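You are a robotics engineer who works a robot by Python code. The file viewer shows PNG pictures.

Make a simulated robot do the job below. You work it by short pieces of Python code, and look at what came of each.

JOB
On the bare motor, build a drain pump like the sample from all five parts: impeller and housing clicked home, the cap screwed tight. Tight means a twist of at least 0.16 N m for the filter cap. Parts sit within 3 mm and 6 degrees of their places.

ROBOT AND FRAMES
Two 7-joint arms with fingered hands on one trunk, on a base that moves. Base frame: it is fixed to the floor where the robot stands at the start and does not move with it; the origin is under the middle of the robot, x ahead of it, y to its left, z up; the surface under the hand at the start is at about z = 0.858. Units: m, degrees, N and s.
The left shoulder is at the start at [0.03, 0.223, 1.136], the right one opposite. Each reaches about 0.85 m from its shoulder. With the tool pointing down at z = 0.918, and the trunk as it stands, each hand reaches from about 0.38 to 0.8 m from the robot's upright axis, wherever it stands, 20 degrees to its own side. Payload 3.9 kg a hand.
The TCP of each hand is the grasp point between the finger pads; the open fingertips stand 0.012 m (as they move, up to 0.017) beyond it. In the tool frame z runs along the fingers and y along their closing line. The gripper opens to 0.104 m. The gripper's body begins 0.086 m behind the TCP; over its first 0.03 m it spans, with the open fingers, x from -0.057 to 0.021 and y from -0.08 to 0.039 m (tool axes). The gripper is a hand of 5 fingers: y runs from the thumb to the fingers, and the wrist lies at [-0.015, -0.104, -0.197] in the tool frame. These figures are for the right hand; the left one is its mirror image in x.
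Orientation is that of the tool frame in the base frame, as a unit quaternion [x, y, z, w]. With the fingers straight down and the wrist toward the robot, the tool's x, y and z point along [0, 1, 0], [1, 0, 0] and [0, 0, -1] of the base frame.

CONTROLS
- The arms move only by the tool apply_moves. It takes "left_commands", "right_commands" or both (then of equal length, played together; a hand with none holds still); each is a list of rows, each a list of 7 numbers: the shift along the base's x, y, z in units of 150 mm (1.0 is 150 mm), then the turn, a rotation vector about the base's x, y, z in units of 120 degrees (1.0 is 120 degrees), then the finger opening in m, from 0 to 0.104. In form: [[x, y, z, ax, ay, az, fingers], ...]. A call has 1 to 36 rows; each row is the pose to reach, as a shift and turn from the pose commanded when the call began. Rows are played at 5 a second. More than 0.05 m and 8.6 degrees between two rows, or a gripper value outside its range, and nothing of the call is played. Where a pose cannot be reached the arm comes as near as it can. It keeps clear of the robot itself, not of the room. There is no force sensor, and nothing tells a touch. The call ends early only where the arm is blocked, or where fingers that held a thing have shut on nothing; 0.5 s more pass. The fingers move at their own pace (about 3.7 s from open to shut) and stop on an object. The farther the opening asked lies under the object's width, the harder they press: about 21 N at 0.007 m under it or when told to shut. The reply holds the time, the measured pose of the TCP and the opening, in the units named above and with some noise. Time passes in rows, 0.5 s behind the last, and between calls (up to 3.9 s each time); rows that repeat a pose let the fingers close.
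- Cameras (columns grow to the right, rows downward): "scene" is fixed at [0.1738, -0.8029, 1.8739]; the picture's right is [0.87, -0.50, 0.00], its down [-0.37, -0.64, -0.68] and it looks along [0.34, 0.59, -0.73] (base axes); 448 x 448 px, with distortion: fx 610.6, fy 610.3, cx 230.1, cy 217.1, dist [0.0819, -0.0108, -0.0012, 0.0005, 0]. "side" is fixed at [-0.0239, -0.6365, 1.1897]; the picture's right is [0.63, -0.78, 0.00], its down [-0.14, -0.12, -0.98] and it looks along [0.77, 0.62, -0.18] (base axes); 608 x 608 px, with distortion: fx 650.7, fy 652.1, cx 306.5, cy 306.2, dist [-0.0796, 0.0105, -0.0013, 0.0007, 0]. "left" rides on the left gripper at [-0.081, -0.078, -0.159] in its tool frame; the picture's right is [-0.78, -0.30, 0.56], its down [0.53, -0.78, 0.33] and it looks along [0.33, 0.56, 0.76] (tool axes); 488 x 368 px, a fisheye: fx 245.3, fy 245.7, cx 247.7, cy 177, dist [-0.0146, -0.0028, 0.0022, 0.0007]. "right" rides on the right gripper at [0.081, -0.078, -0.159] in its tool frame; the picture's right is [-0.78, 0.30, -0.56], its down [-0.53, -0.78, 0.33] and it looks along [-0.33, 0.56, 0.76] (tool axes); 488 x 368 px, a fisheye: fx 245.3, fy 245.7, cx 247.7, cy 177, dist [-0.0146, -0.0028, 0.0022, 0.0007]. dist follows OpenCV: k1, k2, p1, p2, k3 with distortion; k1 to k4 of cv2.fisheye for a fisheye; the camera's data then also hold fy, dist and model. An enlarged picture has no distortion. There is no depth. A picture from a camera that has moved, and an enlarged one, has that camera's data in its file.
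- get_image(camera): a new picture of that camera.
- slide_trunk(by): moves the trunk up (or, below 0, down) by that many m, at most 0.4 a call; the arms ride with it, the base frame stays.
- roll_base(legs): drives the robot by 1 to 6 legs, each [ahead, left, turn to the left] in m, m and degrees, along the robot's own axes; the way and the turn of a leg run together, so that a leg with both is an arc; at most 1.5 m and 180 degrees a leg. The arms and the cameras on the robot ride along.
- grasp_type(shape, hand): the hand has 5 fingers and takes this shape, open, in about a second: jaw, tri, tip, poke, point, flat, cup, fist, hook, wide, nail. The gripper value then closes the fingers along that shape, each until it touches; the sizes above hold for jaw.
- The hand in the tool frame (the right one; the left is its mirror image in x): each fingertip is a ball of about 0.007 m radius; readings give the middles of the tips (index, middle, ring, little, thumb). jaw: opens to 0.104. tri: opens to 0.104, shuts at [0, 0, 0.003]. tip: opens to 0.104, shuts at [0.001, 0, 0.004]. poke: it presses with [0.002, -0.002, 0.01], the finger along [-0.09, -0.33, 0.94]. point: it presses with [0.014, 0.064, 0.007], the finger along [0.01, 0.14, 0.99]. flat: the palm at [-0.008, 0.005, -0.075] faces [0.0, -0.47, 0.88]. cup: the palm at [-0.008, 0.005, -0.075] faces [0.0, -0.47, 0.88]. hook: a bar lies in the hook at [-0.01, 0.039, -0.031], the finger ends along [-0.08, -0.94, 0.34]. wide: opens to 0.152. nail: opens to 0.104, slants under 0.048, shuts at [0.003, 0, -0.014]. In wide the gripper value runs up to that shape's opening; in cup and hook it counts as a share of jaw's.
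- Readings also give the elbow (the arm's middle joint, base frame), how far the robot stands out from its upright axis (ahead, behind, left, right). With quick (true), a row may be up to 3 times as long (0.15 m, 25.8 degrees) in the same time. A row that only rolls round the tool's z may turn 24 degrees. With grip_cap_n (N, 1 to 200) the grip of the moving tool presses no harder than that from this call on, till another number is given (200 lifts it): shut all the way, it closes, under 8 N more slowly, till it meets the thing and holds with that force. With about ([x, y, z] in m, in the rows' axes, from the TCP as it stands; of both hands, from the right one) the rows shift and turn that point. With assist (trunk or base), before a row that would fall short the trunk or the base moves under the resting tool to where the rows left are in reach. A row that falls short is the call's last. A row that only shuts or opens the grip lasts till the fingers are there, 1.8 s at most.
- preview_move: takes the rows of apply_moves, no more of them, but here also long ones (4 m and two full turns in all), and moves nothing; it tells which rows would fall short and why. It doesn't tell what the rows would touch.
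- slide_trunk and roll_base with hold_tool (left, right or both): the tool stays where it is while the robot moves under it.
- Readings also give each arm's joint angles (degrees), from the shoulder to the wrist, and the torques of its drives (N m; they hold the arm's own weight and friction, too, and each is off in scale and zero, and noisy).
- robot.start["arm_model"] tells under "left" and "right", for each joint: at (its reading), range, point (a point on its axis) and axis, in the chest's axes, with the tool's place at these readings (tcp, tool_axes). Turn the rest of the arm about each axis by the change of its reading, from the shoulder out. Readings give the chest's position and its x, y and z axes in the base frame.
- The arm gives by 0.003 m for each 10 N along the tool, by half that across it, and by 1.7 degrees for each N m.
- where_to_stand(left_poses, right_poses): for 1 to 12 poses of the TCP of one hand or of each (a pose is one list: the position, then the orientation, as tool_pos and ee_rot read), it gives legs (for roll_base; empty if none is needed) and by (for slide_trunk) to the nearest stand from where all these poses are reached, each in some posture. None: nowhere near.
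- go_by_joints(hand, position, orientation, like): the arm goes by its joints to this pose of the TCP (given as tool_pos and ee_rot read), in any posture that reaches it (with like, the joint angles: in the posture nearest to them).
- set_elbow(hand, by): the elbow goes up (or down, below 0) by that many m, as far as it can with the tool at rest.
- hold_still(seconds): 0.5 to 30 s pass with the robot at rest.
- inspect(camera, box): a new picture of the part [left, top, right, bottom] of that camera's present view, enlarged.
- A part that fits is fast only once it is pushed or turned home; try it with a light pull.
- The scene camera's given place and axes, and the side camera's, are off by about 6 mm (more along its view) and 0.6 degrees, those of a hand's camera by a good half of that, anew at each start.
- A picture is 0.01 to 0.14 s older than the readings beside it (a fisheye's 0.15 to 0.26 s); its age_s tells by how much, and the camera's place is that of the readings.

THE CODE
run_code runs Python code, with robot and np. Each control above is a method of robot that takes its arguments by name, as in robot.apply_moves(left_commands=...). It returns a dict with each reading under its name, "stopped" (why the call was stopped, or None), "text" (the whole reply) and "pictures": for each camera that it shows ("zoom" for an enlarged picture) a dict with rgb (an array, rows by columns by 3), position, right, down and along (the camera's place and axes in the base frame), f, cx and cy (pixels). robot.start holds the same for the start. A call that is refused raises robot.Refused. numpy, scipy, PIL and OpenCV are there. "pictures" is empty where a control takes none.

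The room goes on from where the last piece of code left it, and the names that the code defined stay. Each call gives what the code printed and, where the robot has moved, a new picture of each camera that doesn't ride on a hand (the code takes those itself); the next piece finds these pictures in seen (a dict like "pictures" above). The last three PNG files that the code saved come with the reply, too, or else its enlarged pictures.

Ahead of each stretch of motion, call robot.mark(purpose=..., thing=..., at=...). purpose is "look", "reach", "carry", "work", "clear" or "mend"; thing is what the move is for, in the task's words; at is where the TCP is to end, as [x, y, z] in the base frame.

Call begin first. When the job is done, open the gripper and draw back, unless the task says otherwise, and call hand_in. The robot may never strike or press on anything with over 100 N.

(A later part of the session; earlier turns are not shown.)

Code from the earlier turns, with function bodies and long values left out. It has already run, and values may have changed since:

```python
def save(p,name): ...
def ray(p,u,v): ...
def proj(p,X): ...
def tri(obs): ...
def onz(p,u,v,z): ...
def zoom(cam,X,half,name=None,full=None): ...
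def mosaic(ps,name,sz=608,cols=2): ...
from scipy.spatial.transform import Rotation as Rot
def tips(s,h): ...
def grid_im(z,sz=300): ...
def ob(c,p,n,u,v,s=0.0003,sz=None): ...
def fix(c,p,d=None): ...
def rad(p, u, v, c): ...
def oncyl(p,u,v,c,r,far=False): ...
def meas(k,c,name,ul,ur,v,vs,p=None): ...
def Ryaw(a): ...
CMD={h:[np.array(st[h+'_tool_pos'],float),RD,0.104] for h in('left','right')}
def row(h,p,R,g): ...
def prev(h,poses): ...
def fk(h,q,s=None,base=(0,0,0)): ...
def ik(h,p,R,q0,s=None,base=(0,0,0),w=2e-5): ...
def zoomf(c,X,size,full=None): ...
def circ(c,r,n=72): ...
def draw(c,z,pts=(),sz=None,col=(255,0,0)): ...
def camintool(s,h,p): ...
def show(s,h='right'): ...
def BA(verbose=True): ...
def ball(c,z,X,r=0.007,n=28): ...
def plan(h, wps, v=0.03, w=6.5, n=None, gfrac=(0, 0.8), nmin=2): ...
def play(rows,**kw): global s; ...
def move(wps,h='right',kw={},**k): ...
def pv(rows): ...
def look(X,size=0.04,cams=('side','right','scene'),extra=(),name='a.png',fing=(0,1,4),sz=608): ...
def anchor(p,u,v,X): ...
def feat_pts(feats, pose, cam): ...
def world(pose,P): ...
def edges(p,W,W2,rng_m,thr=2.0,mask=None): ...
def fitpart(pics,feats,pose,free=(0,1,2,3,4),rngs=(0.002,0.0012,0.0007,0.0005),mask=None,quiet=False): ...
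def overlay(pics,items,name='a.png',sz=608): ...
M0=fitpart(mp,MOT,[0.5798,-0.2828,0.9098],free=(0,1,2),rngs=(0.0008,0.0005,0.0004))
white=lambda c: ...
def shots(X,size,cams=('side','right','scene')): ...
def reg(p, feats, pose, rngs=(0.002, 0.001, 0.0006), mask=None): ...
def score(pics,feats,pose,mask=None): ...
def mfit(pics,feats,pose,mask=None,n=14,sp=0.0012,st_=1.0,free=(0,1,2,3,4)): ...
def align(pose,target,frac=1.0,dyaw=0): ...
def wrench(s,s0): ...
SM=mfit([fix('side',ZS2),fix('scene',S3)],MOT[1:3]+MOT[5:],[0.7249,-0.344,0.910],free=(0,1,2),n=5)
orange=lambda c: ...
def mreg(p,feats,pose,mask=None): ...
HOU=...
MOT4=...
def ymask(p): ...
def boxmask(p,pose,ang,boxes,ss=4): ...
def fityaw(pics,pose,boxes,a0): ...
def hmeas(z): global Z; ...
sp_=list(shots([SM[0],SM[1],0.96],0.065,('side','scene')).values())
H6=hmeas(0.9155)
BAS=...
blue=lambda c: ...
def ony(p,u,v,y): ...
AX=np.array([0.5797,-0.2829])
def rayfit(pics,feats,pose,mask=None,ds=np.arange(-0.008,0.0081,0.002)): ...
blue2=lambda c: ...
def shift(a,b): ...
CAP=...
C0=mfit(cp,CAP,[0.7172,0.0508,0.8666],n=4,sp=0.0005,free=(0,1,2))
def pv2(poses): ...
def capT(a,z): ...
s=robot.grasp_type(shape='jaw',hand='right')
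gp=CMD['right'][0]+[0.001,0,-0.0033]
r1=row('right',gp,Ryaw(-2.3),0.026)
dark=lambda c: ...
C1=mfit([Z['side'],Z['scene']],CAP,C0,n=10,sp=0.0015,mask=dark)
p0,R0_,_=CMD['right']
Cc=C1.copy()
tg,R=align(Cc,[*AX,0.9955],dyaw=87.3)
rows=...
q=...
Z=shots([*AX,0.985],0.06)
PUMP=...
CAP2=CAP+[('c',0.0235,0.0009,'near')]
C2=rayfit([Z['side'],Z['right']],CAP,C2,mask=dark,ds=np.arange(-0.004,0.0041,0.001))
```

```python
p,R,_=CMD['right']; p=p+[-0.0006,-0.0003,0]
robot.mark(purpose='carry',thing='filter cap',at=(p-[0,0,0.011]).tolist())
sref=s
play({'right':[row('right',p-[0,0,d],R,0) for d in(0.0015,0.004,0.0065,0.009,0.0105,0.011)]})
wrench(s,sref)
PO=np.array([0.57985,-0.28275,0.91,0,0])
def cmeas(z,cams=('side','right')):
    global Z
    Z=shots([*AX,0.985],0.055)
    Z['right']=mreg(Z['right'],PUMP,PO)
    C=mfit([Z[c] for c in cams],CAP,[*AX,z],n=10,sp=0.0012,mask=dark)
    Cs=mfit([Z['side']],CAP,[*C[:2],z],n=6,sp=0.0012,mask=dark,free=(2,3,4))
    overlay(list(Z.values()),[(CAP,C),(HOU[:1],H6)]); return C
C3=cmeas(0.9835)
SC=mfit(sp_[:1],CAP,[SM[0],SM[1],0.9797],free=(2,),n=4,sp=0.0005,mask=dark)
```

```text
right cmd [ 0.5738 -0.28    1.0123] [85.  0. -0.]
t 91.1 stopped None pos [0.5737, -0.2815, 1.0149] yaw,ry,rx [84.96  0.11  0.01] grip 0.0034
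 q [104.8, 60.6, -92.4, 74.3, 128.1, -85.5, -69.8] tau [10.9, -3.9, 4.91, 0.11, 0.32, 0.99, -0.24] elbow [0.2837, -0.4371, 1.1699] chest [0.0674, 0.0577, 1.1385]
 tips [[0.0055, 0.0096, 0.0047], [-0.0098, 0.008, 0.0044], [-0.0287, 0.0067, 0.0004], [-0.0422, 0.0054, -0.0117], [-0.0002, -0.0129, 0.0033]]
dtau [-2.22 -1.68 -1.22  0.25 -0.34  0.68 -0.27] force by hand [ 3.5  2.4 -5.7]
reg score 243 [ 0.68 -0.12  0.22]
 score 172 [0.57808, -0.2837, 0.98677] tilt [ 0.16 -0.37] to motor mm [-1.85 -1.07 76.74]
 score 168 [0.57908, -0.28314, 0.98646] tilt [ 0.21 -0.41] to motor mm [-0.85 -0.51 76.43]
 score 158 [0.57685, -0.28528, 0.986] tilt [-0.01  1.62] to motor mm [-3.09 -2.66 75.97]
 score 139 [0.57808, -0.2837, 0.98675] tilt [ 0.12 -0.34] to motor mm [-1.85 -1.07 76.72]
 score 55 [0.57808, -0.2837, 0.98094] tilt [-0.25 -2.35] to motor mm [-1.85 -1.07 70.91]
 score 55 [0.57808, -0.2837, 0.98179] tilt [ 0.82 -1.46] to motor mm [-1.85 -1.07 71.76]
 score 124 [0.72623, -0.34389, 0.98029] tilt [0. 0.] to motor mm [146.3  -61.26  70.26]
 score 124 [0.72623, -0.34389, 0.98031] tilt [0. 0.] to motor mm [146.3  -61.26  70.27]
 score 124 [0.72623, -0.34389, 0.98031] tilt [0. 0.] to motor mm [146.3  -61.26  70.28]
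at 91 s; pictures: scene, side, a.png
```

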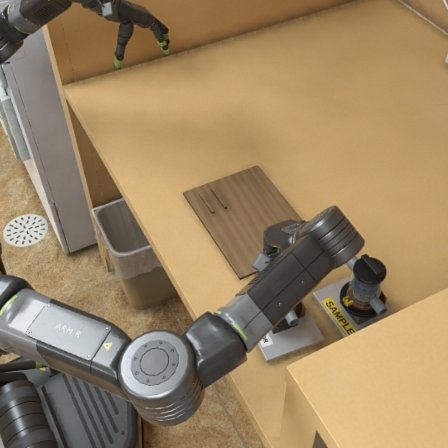

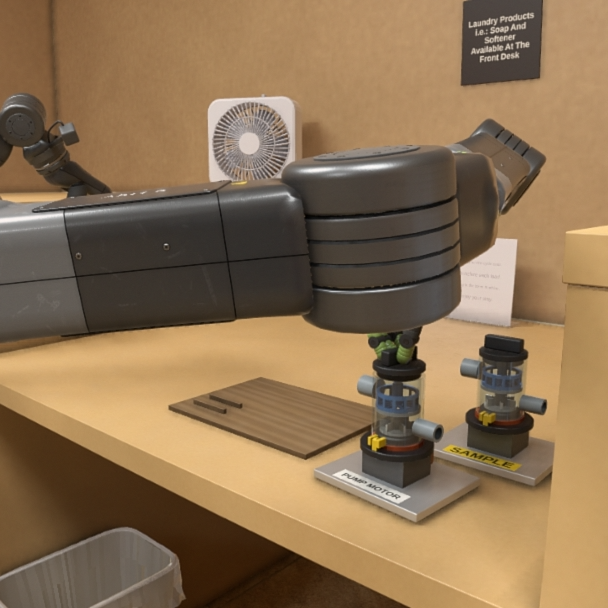

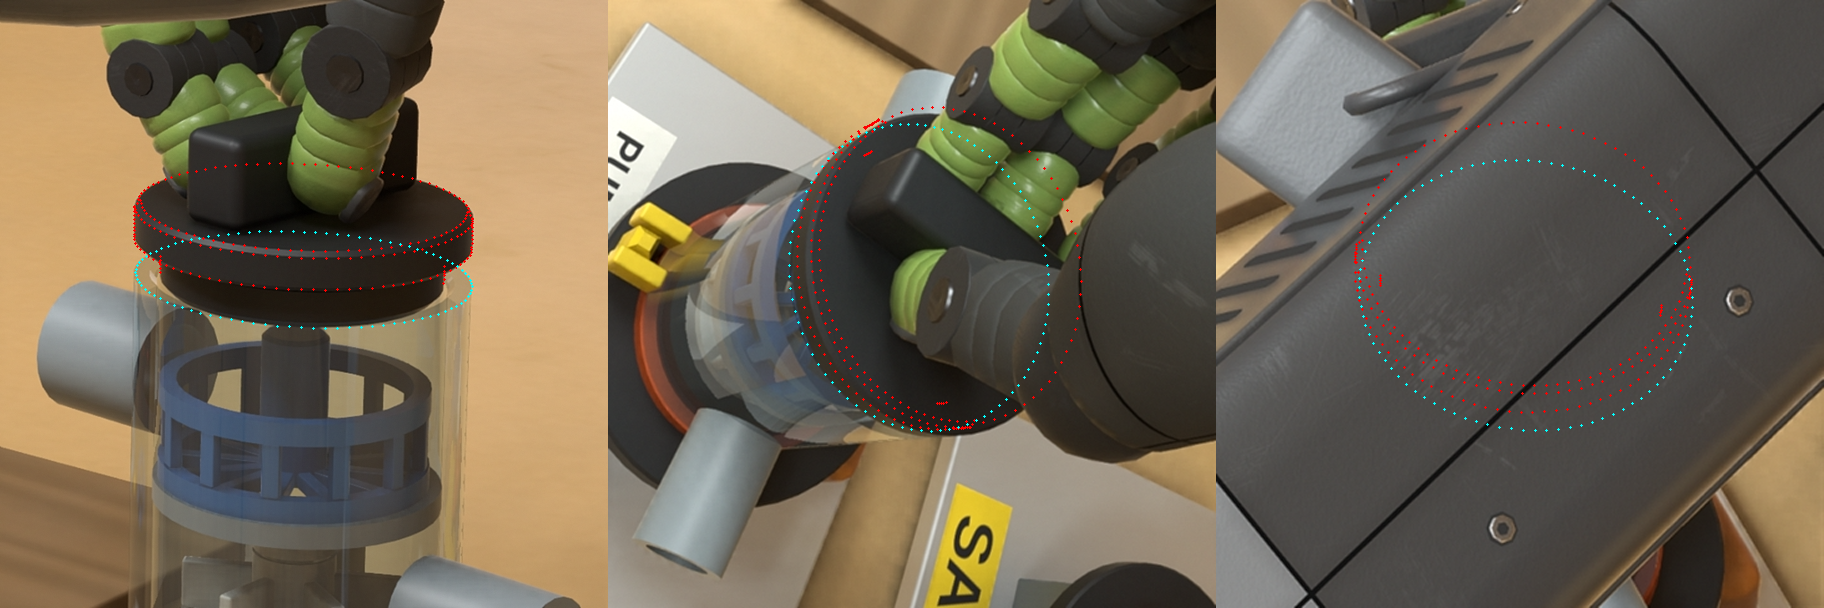

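```python
def turn(deg,dz,g=None,step=8.0,c=None,shift=(0,0,0)):
    p,R,g0=CMD['right']; c=np.array([*(AX if c is None else c),p[2]]); g=g0 if g is None else g
    n=int(np.ceil(abs(deg)/step))+2; t=np.arange(1,n+1)/n; e=2/n
    u=np.where(t<e,t*t/(2*e),np.where(t>1-e,(1-e)-(1-t)**2/(2*e),t-e/2))/(1-e)
    rows=[]
    for x in u:
        Rz=Rot.from_euler('z',deg*x,degrees=True); pp=c+Rz.apply(p-c)+[0,0,dz*x]+np.array(shift)*x
        rows.append([*((pp-p)/0.15),0,0,deg*x/120,g])
    return rows
rows={'right':turn(-85,0.0)}
if pv(rows):
    robot.mark(purpose='work',thing='filter cap',at=(CMD['right'][0]+np.array(rows['right'][-1][:3])*0.15).tolist())
    play(rows)
Z=shots([*AX,0.995],0.055)
Z['right']=mreg(Z['right'],PUMP,PO)
C4=mfit([Z['side'],Z['scene']],CAP,[*AX,0.985],n=10,sp=0.0012,mask=dark)
overlay(list(Z.values()),[(CAP,C4),(HOU[:1],H6)])
```

```text
['every row is in reach']
right cmd [ 0.5821 -0.2768  1.0123] [-0.  0. -0.]
t 94.2 stopped None pos [0.5825, -0.2772, 1.0162] yaw,ry,rx [ 0.16 -0.08  0.08] grip 0.0035
 q [116.9, 70.2, -103.3, 109.4, 75.6, -66.7, 42.7] tau [8.91, -3.94, 5.1, -0.01, -0.3, 0.48, 0.02] elbow [0.2294, -0.4673, 1.183] chest [0.0688, 0.0593, 1.1372]
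 tips [[0.0055, 0.0096, 0.0047], [-0.0116, 0.0089, 0.0042], [-0.0284, 0.007, -0.0002], [-0.0422, 0.0054, -0.0117], [-0.0007, -0.0134, 0.0022]]
reg score 288 [-0.68  1.39  3.01]
 score 240 [0.57962, -0.28283, 0.98558] tilt [ 0.29 -0.29] to motor mm [-0.31 -0.21 75.54]
 score 240 [0.57962, -0.28283, 0.98558] tilt [ 0.28 -0.28] to motor mm [-0.32 -0.21 75.54]
 score 239 [0.57961, -0.28284, 0.98556] tilt [ 0.26 -0.25] to motor mm [-0.32 -0.21 75.53]
at 94 s; pictures: scene, side, a.png
```

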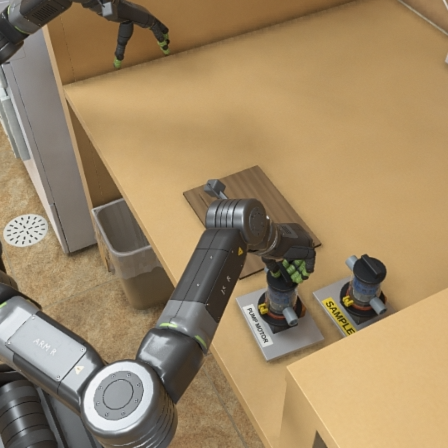

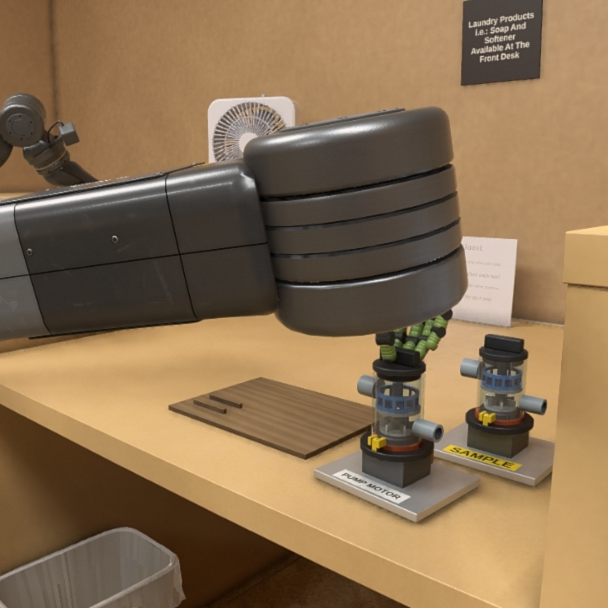

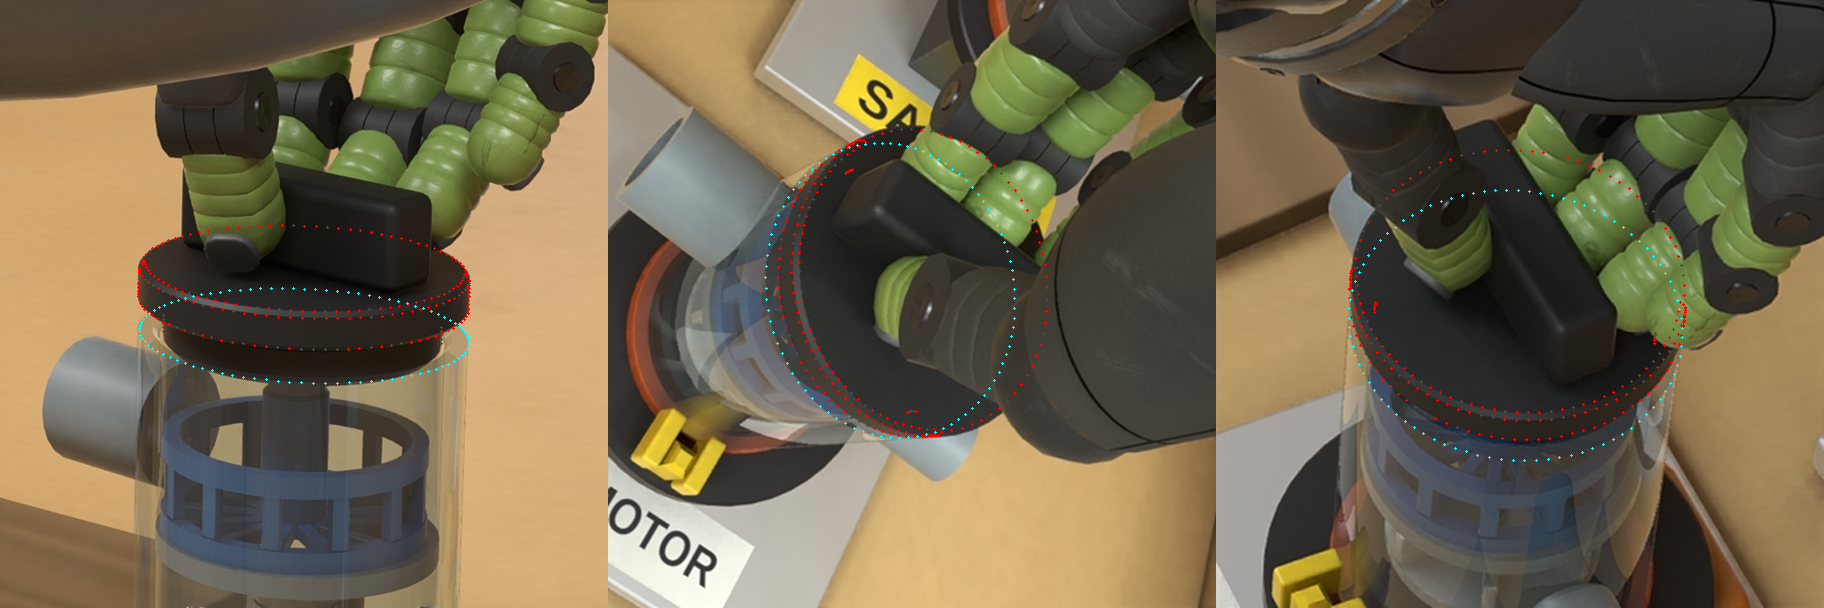

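```python
def endp(rows): return (CMD['right'][0]+np.array(rows[-1][:3])*0.15).tolist()
rows={'right':turn(-100,0.0)}
if pv(rows):
    robot.mark(purpose='work',thing='filter cap',at=endp(rows['right']))
    play(rows)
CAX=np.array([0.57962,-0.28283])
def baryaw(pics,C):
    best=[]
    for a in np.arange(-90,90,1.0):
        Rz=Rot.from_euler('z',a,degrees=True); sc=0
        for p in pics:
            for sg in(1,-1):
                for x,h in((0.0053,0.0315),(0.006,0.0165)):
                    P=np.stack([np.full(20,sg*x),np.linspace(-0.02,0.02,20),np.full(20,h)],1); W=world(C,Rz.apply(P))
                    E,n,ok,ppm=edges(p,W,world(C,Rz.apply(P+[0,1e-4,0])),0.001,thr=1.5); d=np.sum((proj(p,W)-E)*n,1)/ppm*1000; sc+=np.sum(np.exp(-0.5*(d[ok]/0.6)**2))
        best.append((round(sc),a))
    return sorted(best)[::-1][:4]
def capz(z,cams=('side','scene')):
    global Z
    Z=shots([*AX,0.995],0.055)
    C=mfit([Z[c] for c in cams],CAP,[*CAX,z,np.radians(.25),np.radians(-.25)],n=8,sp=0.001,mask=dark,free=(2,))
    print('bar',baryaw([Z[c] for c in cams],C))
    overlay(list(Z.values()),[(CAP,C)]); return C
C5=capz(0.9845)
```

```text
['every row is in reach']
right cmd [ 0.5853 -0.2863  1.0123] [-100.    0.   -0.]
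t 97.5 stopped None pos [0.5846, -0.2876, 1.0144] yaw,ry,rx [-100.1    -0.22   -0.13] grip 0.0037
 q [122.3, 39.8, -119.7, 87.0, 87.7, -109.4, 137.8] tau [13.63, -4.32, 4.74, -0.93, 0.62, -0.19, -0.17] elbow [0.3458, -0.3565, 1.2488] chest [0.0701, 0.06, 1.1373]
 tips [[0.004, 0.01, 0.0037], [-0.0116, 0.0089, 0.0042], [-0.029, 0.0072, 0.0011], [-0.0422, 0.0054, -0.0117], [-0.0001, -0.0121, 0.0031]]
 score 254 [0.57962, -0.28283, 0.98471] tilt [ 0.25 -0.25] to motor mm [-0.31 -0.2  74.67]
 score 254 [0.57962, -0.28283, 0.98471] tilt [ 0.25 -0.25] to motor mm [-0.31 -0.2  74.67]
 score 254 [0.57962, -0.28283, 0.98471] tilt [ 0.25 -0.25] to motor mm [-0.31 -0.2  74.67]
bar [(69, np.float64(-64.0)), (68, np.float64(-65.0)), (66, np.float64(-1.0)), (66, np.float64(-63.0))]
at 97 s; pictures: scene, side, a.png
```

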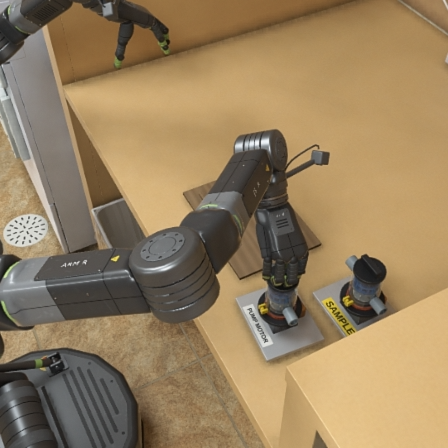

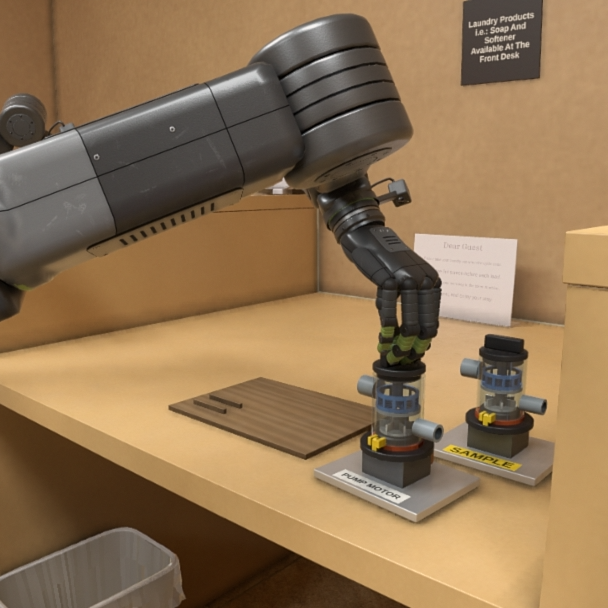

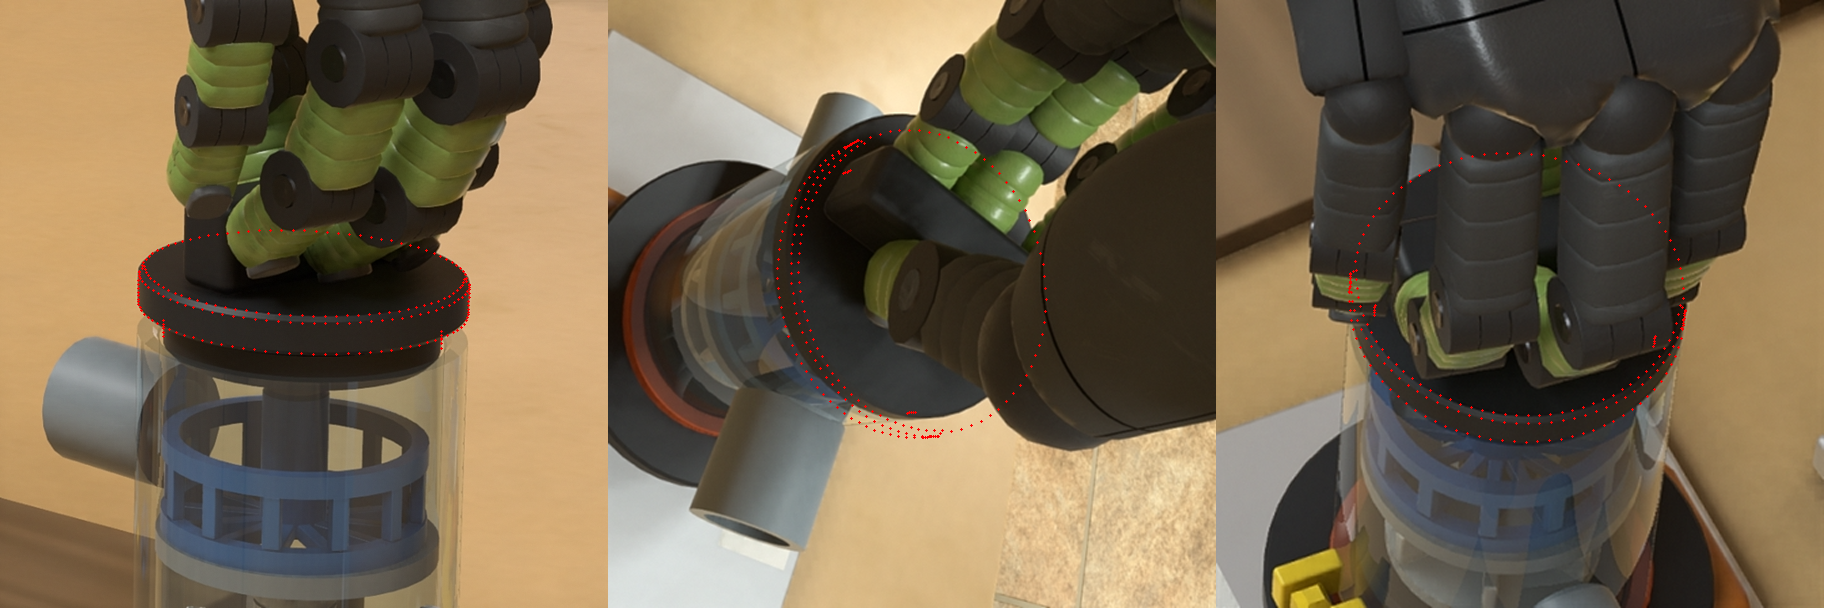

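```python
def back(deg,zend,g=0.032,lift=0.023):
    p,R,_=CMD['right']; c=np.array([*AX,0]); rows=[]
    tr=turn(deg,0,g,step=8.4); A=[0]+[r[5]*120 for r in tr]+[deg]; n=len(A)
    H=np.full(n,lift); H[:4]=np.array([0.2,0.55,0.85,1])*lift; H[-4:]=np.array([0.9,0.6,0.22,0])*lift
    rows=[[0,0,0,0,0,0,g]]
    for a,h in zip(A,H):
        pp=c+Rot.from_euler('z',a,degrees=True).apply(p-c); pp[2]=zend+h
        rows.append([*((pp-p)/0.15),0,0,a/120,g])
    return rows
rows={'right':back(180,C5[2]+0.029)}
print(len(rows['right']))
if pv(rows):
    robot.mark(purpose='reach',thing='filter cap',at=endp(rows['right']))
    play(rows)
C6=capz(0.9847,('side',))
```

```text
27
['every row is in reach']
right cmd [ 0.5741 -0.2795  1.0137] [80.  0. -0.]
t 104.4 stopped None pos [0.5734, -0.2805, 1.0136] yaw,ry,rx [79.9  -0.02  0.23] grip 0.0326
 q [112.2, 62.2, -103.4, 77.8, 131.5, -78.8, -66.9] tau [12.8, -3.37, 6.15, -0.66, 0.63, 0.25, -0.12] elbow [0.2703, -0.4447, 1.1859] chest [0.0701, 0.0588, 1.1391]
 tips [[0.0058, 0.0229, 0.0037], [-0.0105, 0.0229, 0.0045], [-0.0267, 0.0225, 0.0], [-0.0416, 0.0246, -0.0115], [-0.0004, -0.0239, 0.0026]]
 score 138 [0.57962, -0.28283, 0.98472] tilt [ 0.25 -0.25] to motor mm [-0.31 -0.2  74.69]
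 score 138 [0.57962, -0.28283, 0.98472] tilt [ 0.25 -0.25] to motor mm [-0.31 -0.2  74.69]
 score 138 [0.57962, -0.28283, 0.98472] tilt [ 0.25 -0.25] to motor mm [-0.31 -0.2  74.69]
bar [(35, np.float64(88.0)), (33, np.float64(79.0)), (32, np.float64(89.0)), (32, np.float64(87.0))]
at 104 s; pictures: scene, side, a.png
```

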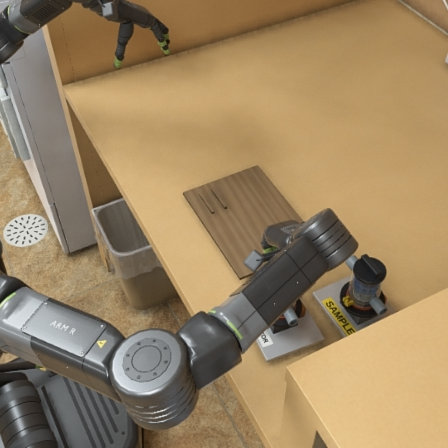

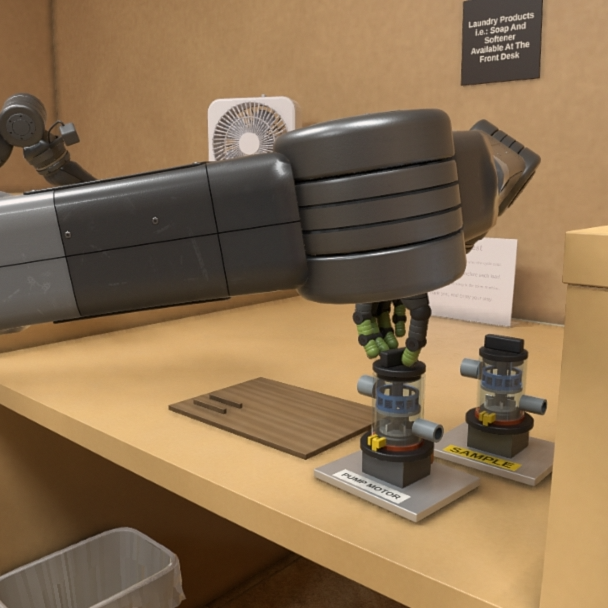

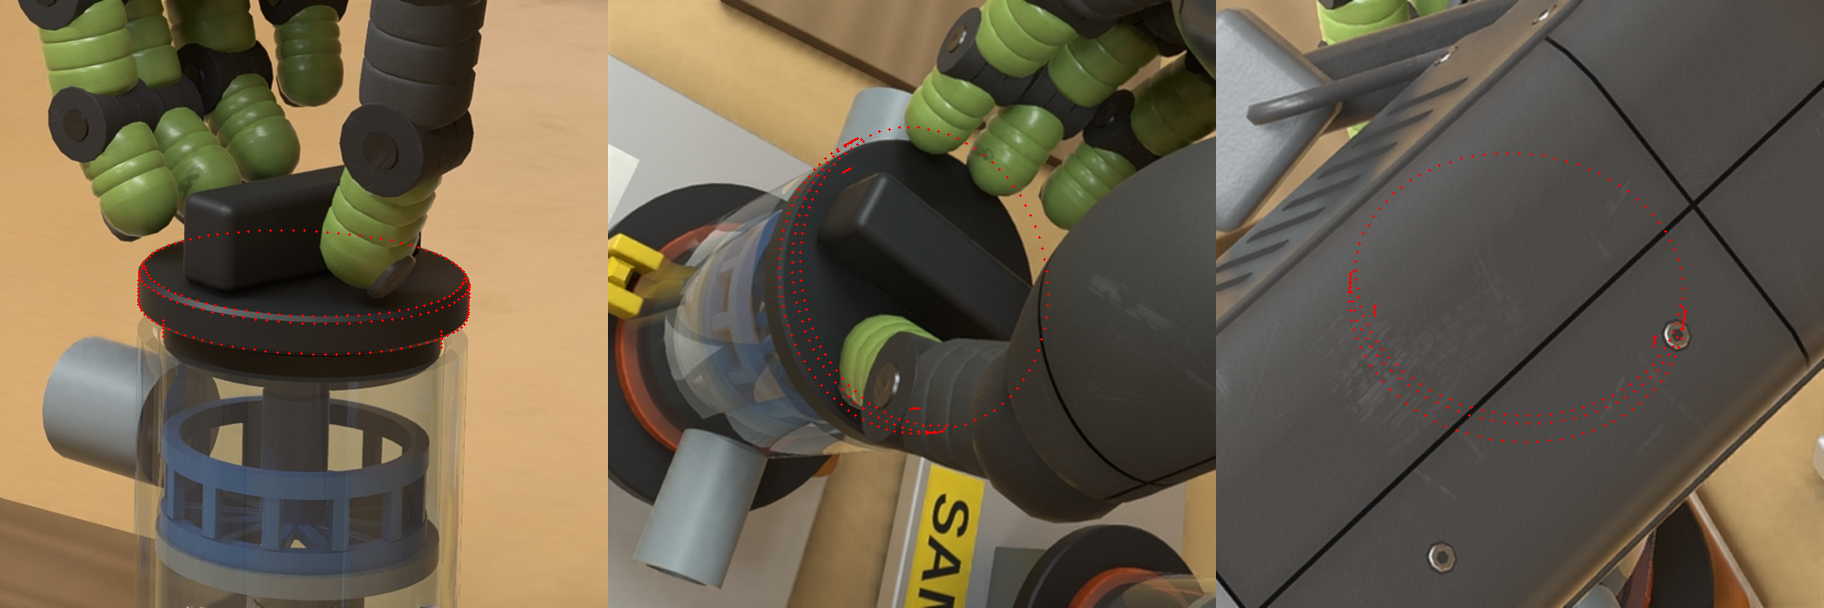

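```python
rows={'right':[[0,0,-0.0003/0.15,0,0,0,0.0]]+turn(-180,-0.0022,0.0)}
if pv(rows):
    robot.mark(purpose='work',thing='filter cap',at=endp(rows['right']))
    play(rows)
C7=capz(0.9832)
```

```text
['every row is in reach']
right cmd [ 0.5853 -0.2863  1.0115] [-100.    0.   -0.]
t 111.7 stopped None pos [0.5853, -0.286, 1.0139] yaw,ry,rx [-100.21   -0.11   -0.01] grip 0.0035
 q [121.5, 40.0, -118.4, 87.0, 87.3, -110.1, 137.9] tau [13.77, -3.8, 4.5, -0.8, 0.0, -0.35, -0.06] elbow [0.3472, -0.3614, 1.2491] chest [0.0691, 0.0596, 1.1374]
 tips [[0.0066, 0.007, 0.0045], [-0.0112, 0.0063, 0.0038], [-0.0267, 0.0036, 0.0003], [-0.0423, 0.0041, -0.0122], [0.0002, -0.0154, 0.002]]
 score 80 [0.57962, -0.28283, 0.98291] tilt [ 0.25 -0.25] to motor mm [-0.31 -0.2  72.88]
 score 79 [0.57962, -0.28283, 0.98291] tilt [ 0.25 -0.25] to motor mm [-0.31 -0.2  72.87]
 score 79 [0.57962, -0.28283, 0.98293] tilt [ 0.25 -0.25] to motor mm [-0.31 -0.2  72.9 ]
bar [(74, np.float64(-71.0)), (73, np.float64(-2.0)), (73, np.float64(-76.0)), (72, np.float64(-45.0))]
at 112 s; pictures: scene, side, a.png
```

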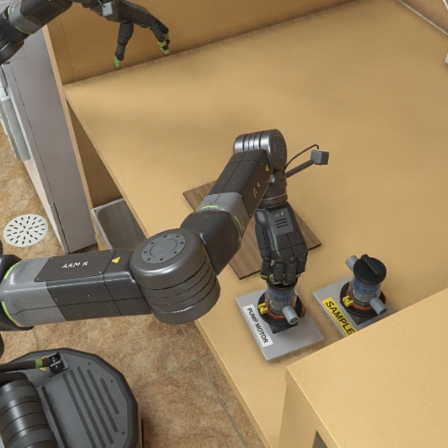

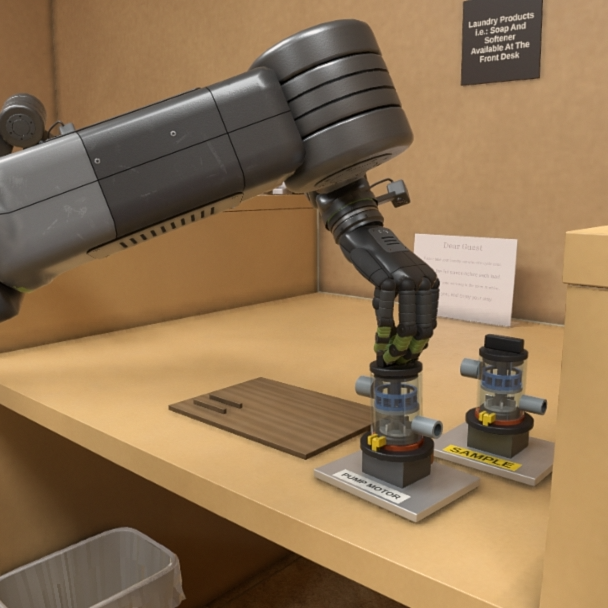

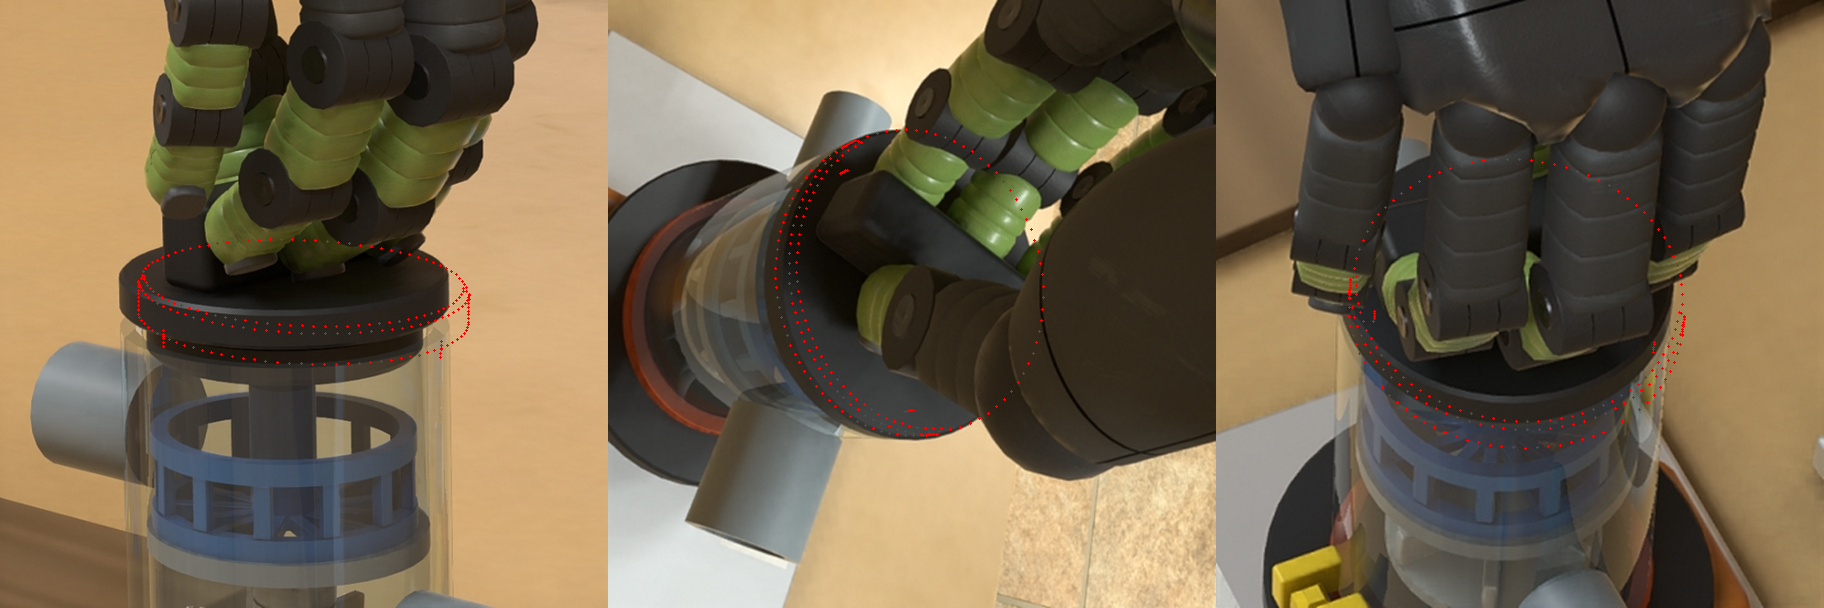

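```python
Z=shots([M0[0],M0[1],0.945],0.065,('side','scene'))
HOUb=[f for f in HOU if f[1]>0.02 and f[2]<0.07]+[('c',0.0293,0.074,'near')]
HOUb[0]=('c',0.0254,0.037,'near')
H7=mfit([Z['side'],Z['scene']],HOUb,[M0[0],M0[1],0.916,np.radians(-2.5),0],n=14,sp=0.0007,st_=0.8)
mfit([Z['side'],Z['scene']],MOT4,M0,n=2,sp=0.0005)
C7=mfit(list(shots([*AX,0.995],0.055,('side','scene')).values()),CAP,[0.5796,-0.279,0.9845,np.radians(-2.5),0],n=10,mask=dark)
Zl=shots([M0[0],M0[1],0.922],0.045,('side','scene'))
overlay(list(Z.values()),[(HOUb,H7)],'a.png',800)
overlay(list(Zl.values()),[],'b.png',800)
```

```text
score 327 [0.5798, -0.2828, 0.91619] tilt [-2.72 -0.12] to motor mm [-0.13 -0.18  6.16]
 score 326 [0.57979, -0.2828, 0.91619] tilt [-2.73 -0.12] to motor mm [-0.14 -0.17  6.16]
 score 326 [0.5798, -0.28281, 0.91619] tilt [-2.74 -0.12] to motor mm [-0.14 -0.19  6.16]
 score 333 [0.57994, -0.28273, 0.91042] tilt [ 0.04 -0.29] to motor mm [ 0.01 -0.11  0.38]
 score 333 [0.57995, -0.28273, 0.91036] tilt [-0.01 -0.18] to motor mm [ 0.01 -0.1   0.32]
 score 258 [0.57977, -0.2793, 0.98425] tilt [-2.46 -0.3 ] to motor mm [-0.16  3.33 74.21]
 score 258 [0.57979, -0.27929, 0.98425] tilt [-2.45 -0.33] to motor mm [-0.14  3.34 74.22]
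 score 257 [0.57977, -0.2793, 0.98425] tilt [-2.46 -0.3 ] to motor mm [-0.17  3.33 74.22]
at 112 s; pictures: a.png, b.png
```

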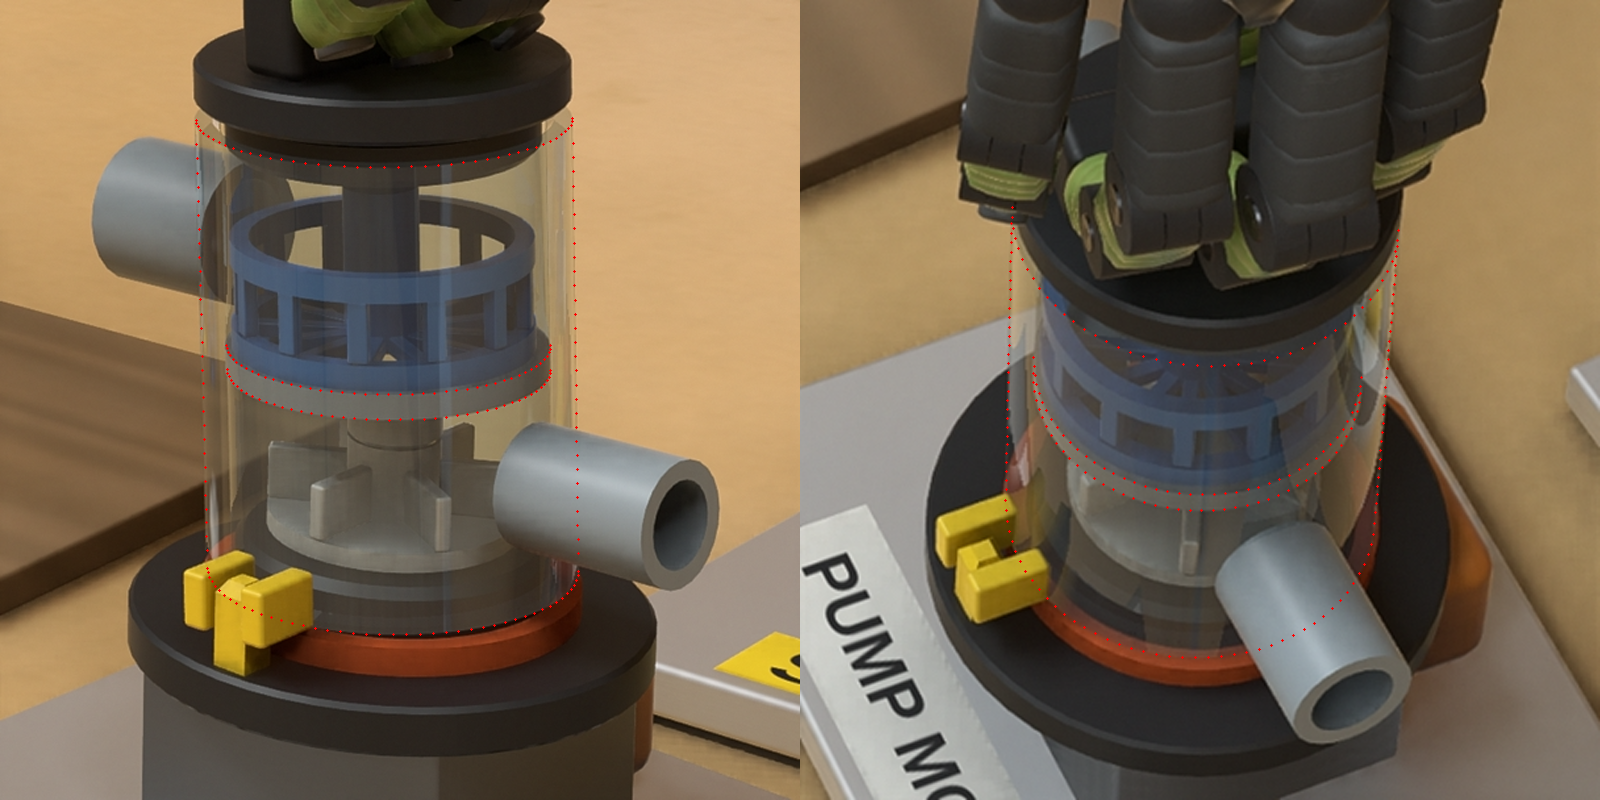

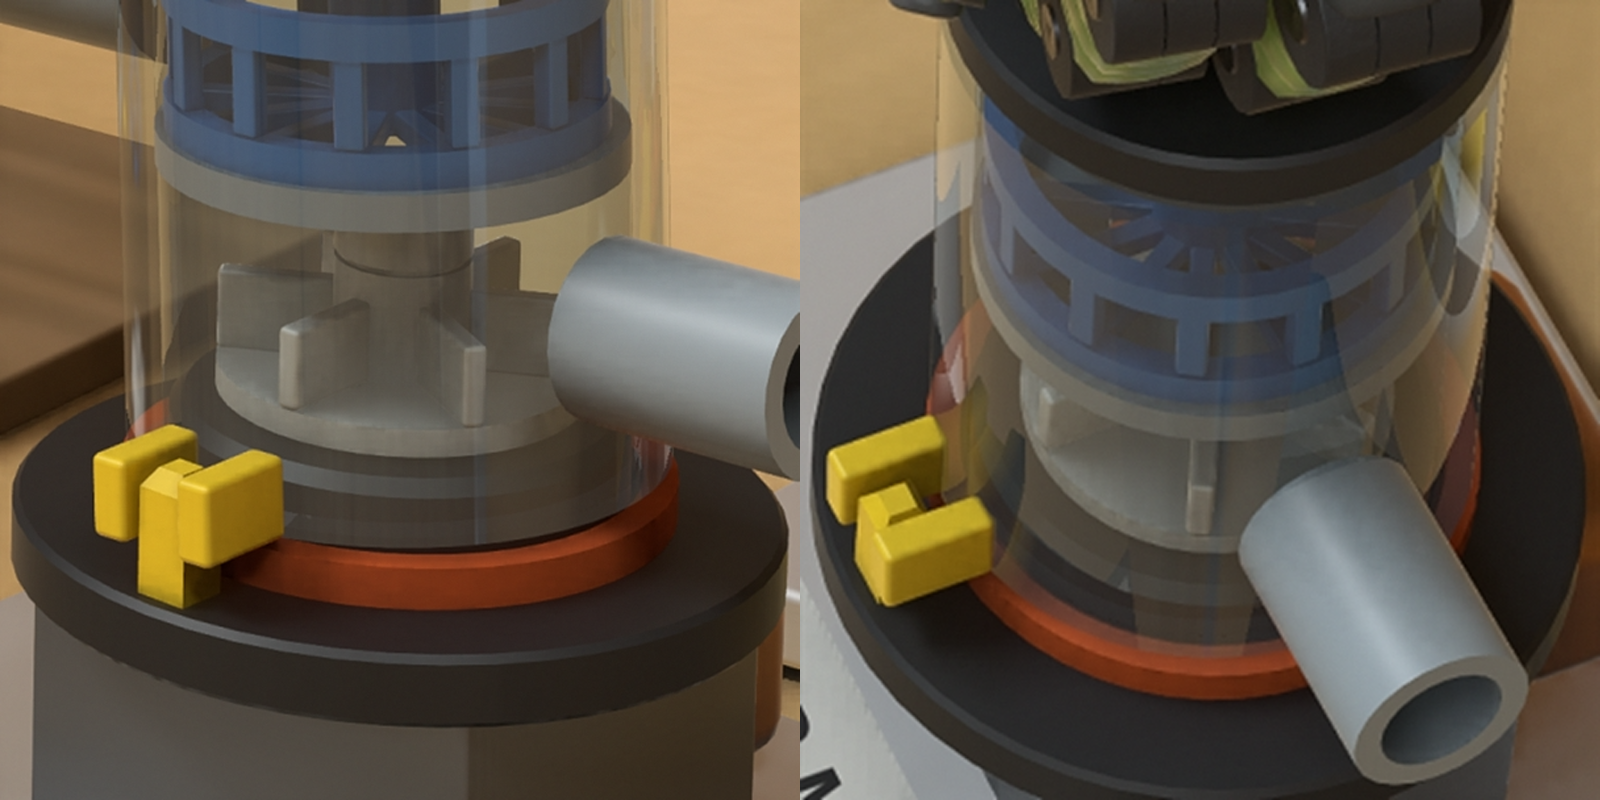

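```python
p,R,_=CMD['right']; sref=s
p2=p+[0,-0.0042,0]
robot.mark(purpose='mend',thing='housing',at=(p2-[0,0,0.009]).tolist())
play({'right':[row('right',p+[0,-0.002,0],R,0)]+[row('right',p2-[0,0,d],R,0) for d in(0.0005,0.002,0.0045,0.007,0.009)]})
wrench(s,sref)
def hchk(name='a.png'):
    global Z
    Z=shots([M0[0],M0[1],0.955],0.07,('side','scene'))
    H=mfit([Z['side'],Z['scene']],HOUb,[M0[0],M0[1],0.9152,0,0],n=8,sp=0.0006,st_=1.0)
    overlay(list(Z.values()),[(HOUb,H)],name,700); return H
H8=hchk()
```

```text
right cmd [ 0.5853 -0.2905  1.0025] [-100.    0.   -0.]
t 113.1 stopped None pos [0.585, -0.2905, 1.0118] yaw,ry,rx [-100.21   -0.46   -0.04] grip 0.0035
 q [121.6, 40.4, -119.5, 87.1, 86.8, -108.8, 137.8] tau [6.22, -2.68, 2.24, 0.69, 1.12, 0.89, -0.17] elbow [0.3431, -0.3631, 1.2491] chest [0.0686, 0.0604, 1.1387]
 tips [[0.0066, 0.007, 0.0045], [-0.0112, 0.0063, 0.0038], [-0.0267, 0.0036, 0.0003], [-0.0423, 0.0041, -0.0122], [0.0002, -0.0154, 0.002]]
dtau [-7.55  1.12 -2.26  1.49  1.12  1.24 -0.11] force by hand [  1.    0.6 -14.8]
 score 312 [0.5793, -0.28272, 0.91461] tilt [-0.03  0.13] to motor mm [-0.63 -0.09  4.58]
 score 312 [0.57928, -0.28272, 0.91459] tilt [-0.05  0.18] to motor mm [-0.65 -0.1   4.55]
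 score 311 [0.57928, -0.28272, 0.91458] tilt [-0.05  0.18] to motor mm [-0.65 -0.1   4.55]
at 113 s; pictures: scene, side, a.png
```

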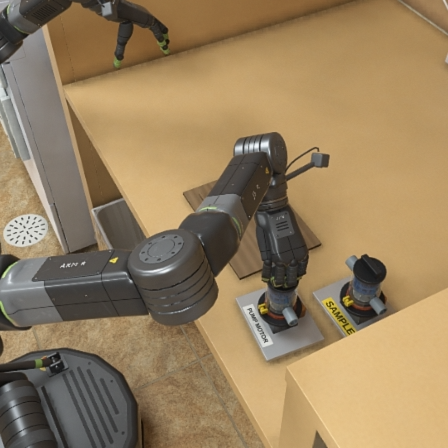

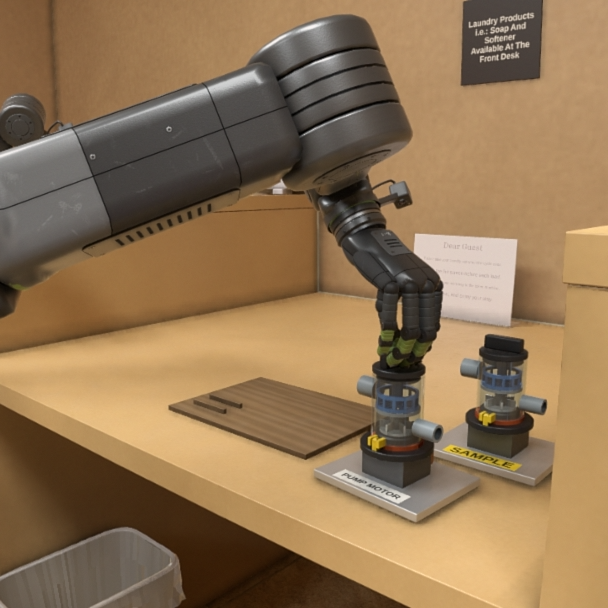

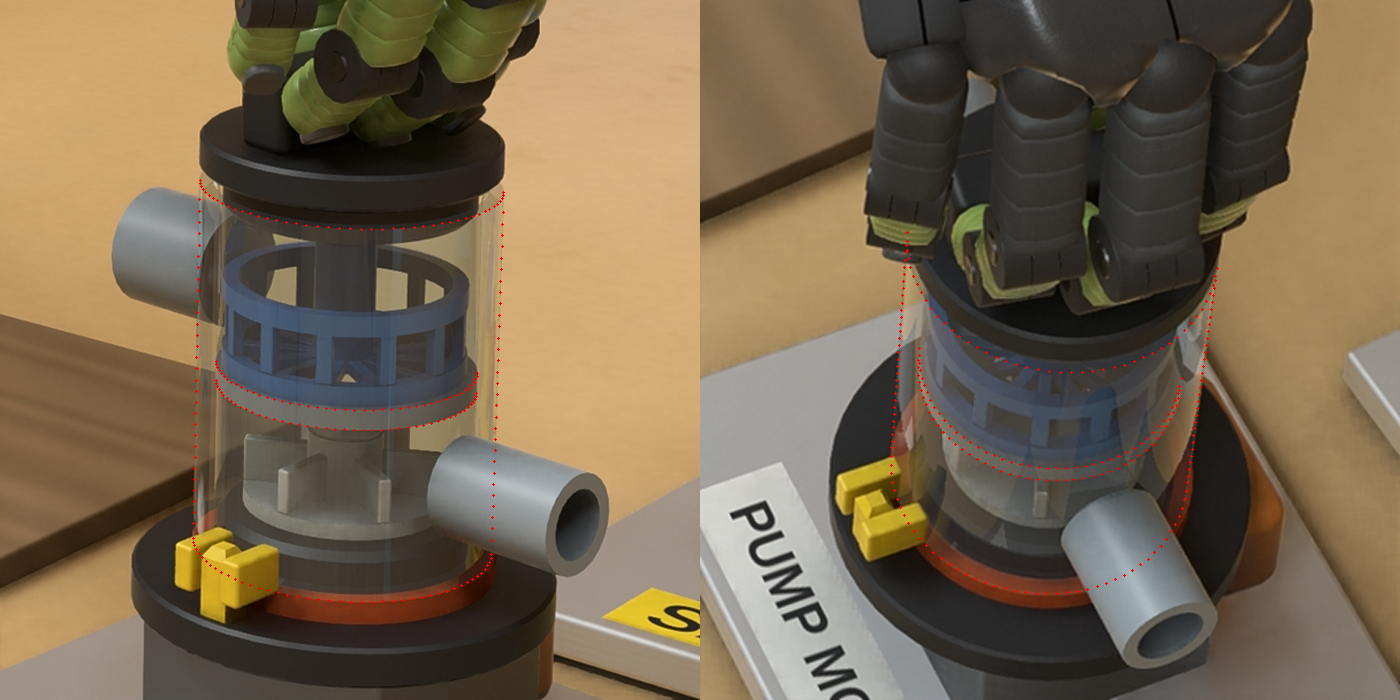

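```python
p,R,_=CMD['right']; spress=s
robot.mark(purpose='mend',thing='housing',at=(p+[0,0,0.013]).tolist())
play({'right':[row('right',p+[0,0,d],R,0) for d in(0.003,0.007,0.0105,0.013)]})
wrench(s,sref)
H9=hchk()
```

```text
right cmd [ 0.5853 -0.2905  1.0155] [-100.    0.   -0.]
t 114.8 stopped None pos [0.5854, -0.288, 1.015] yaw,ry,rx [-99.98   0.    -0.  ] grip 0.0046
 q [122.0, 40.3, -119.1, 86.9, 87.2, -109.7, 137.2] tau [15.0, -2.64, 5.16, -1.85, -0.7, -0.68, -0.02] elbow [0.3437, -0.3626, 1.2514] chest [0.07, 0.0596, 1.1399]
 tips [[0.0065, 0.008, 0.0042], [-0.0112, 0.0063, 0.0038], [-0.0281, 0.0034, 0.0002], [-0.0423, 0.0041, -0.0122], [-0.0006, -0.0157, 0.0029]]
dtau [ 1.23  1.16  0.66 -1.05 -0.7  -0.33  0.04] force by hand [ 0.8 -2.3  2.9]
 score 236 [0.58021, -0.28165, 0.91554] tilt [-0.63  0.32] to motor mm [0.28 0.98 5.5 ]
 score 231 [0.58047, -0.28165, 0.91538] tilt [-0.75  0.09] to motor mm [0.54 0.98 5.34]
 score 222 [0.57939, -0.2835, 0.9147] tilt [-0.79 -0.42] to motor mm [-0.55 -0.87  4.67]
at 115 s; pictures: scene, side, a.png
```

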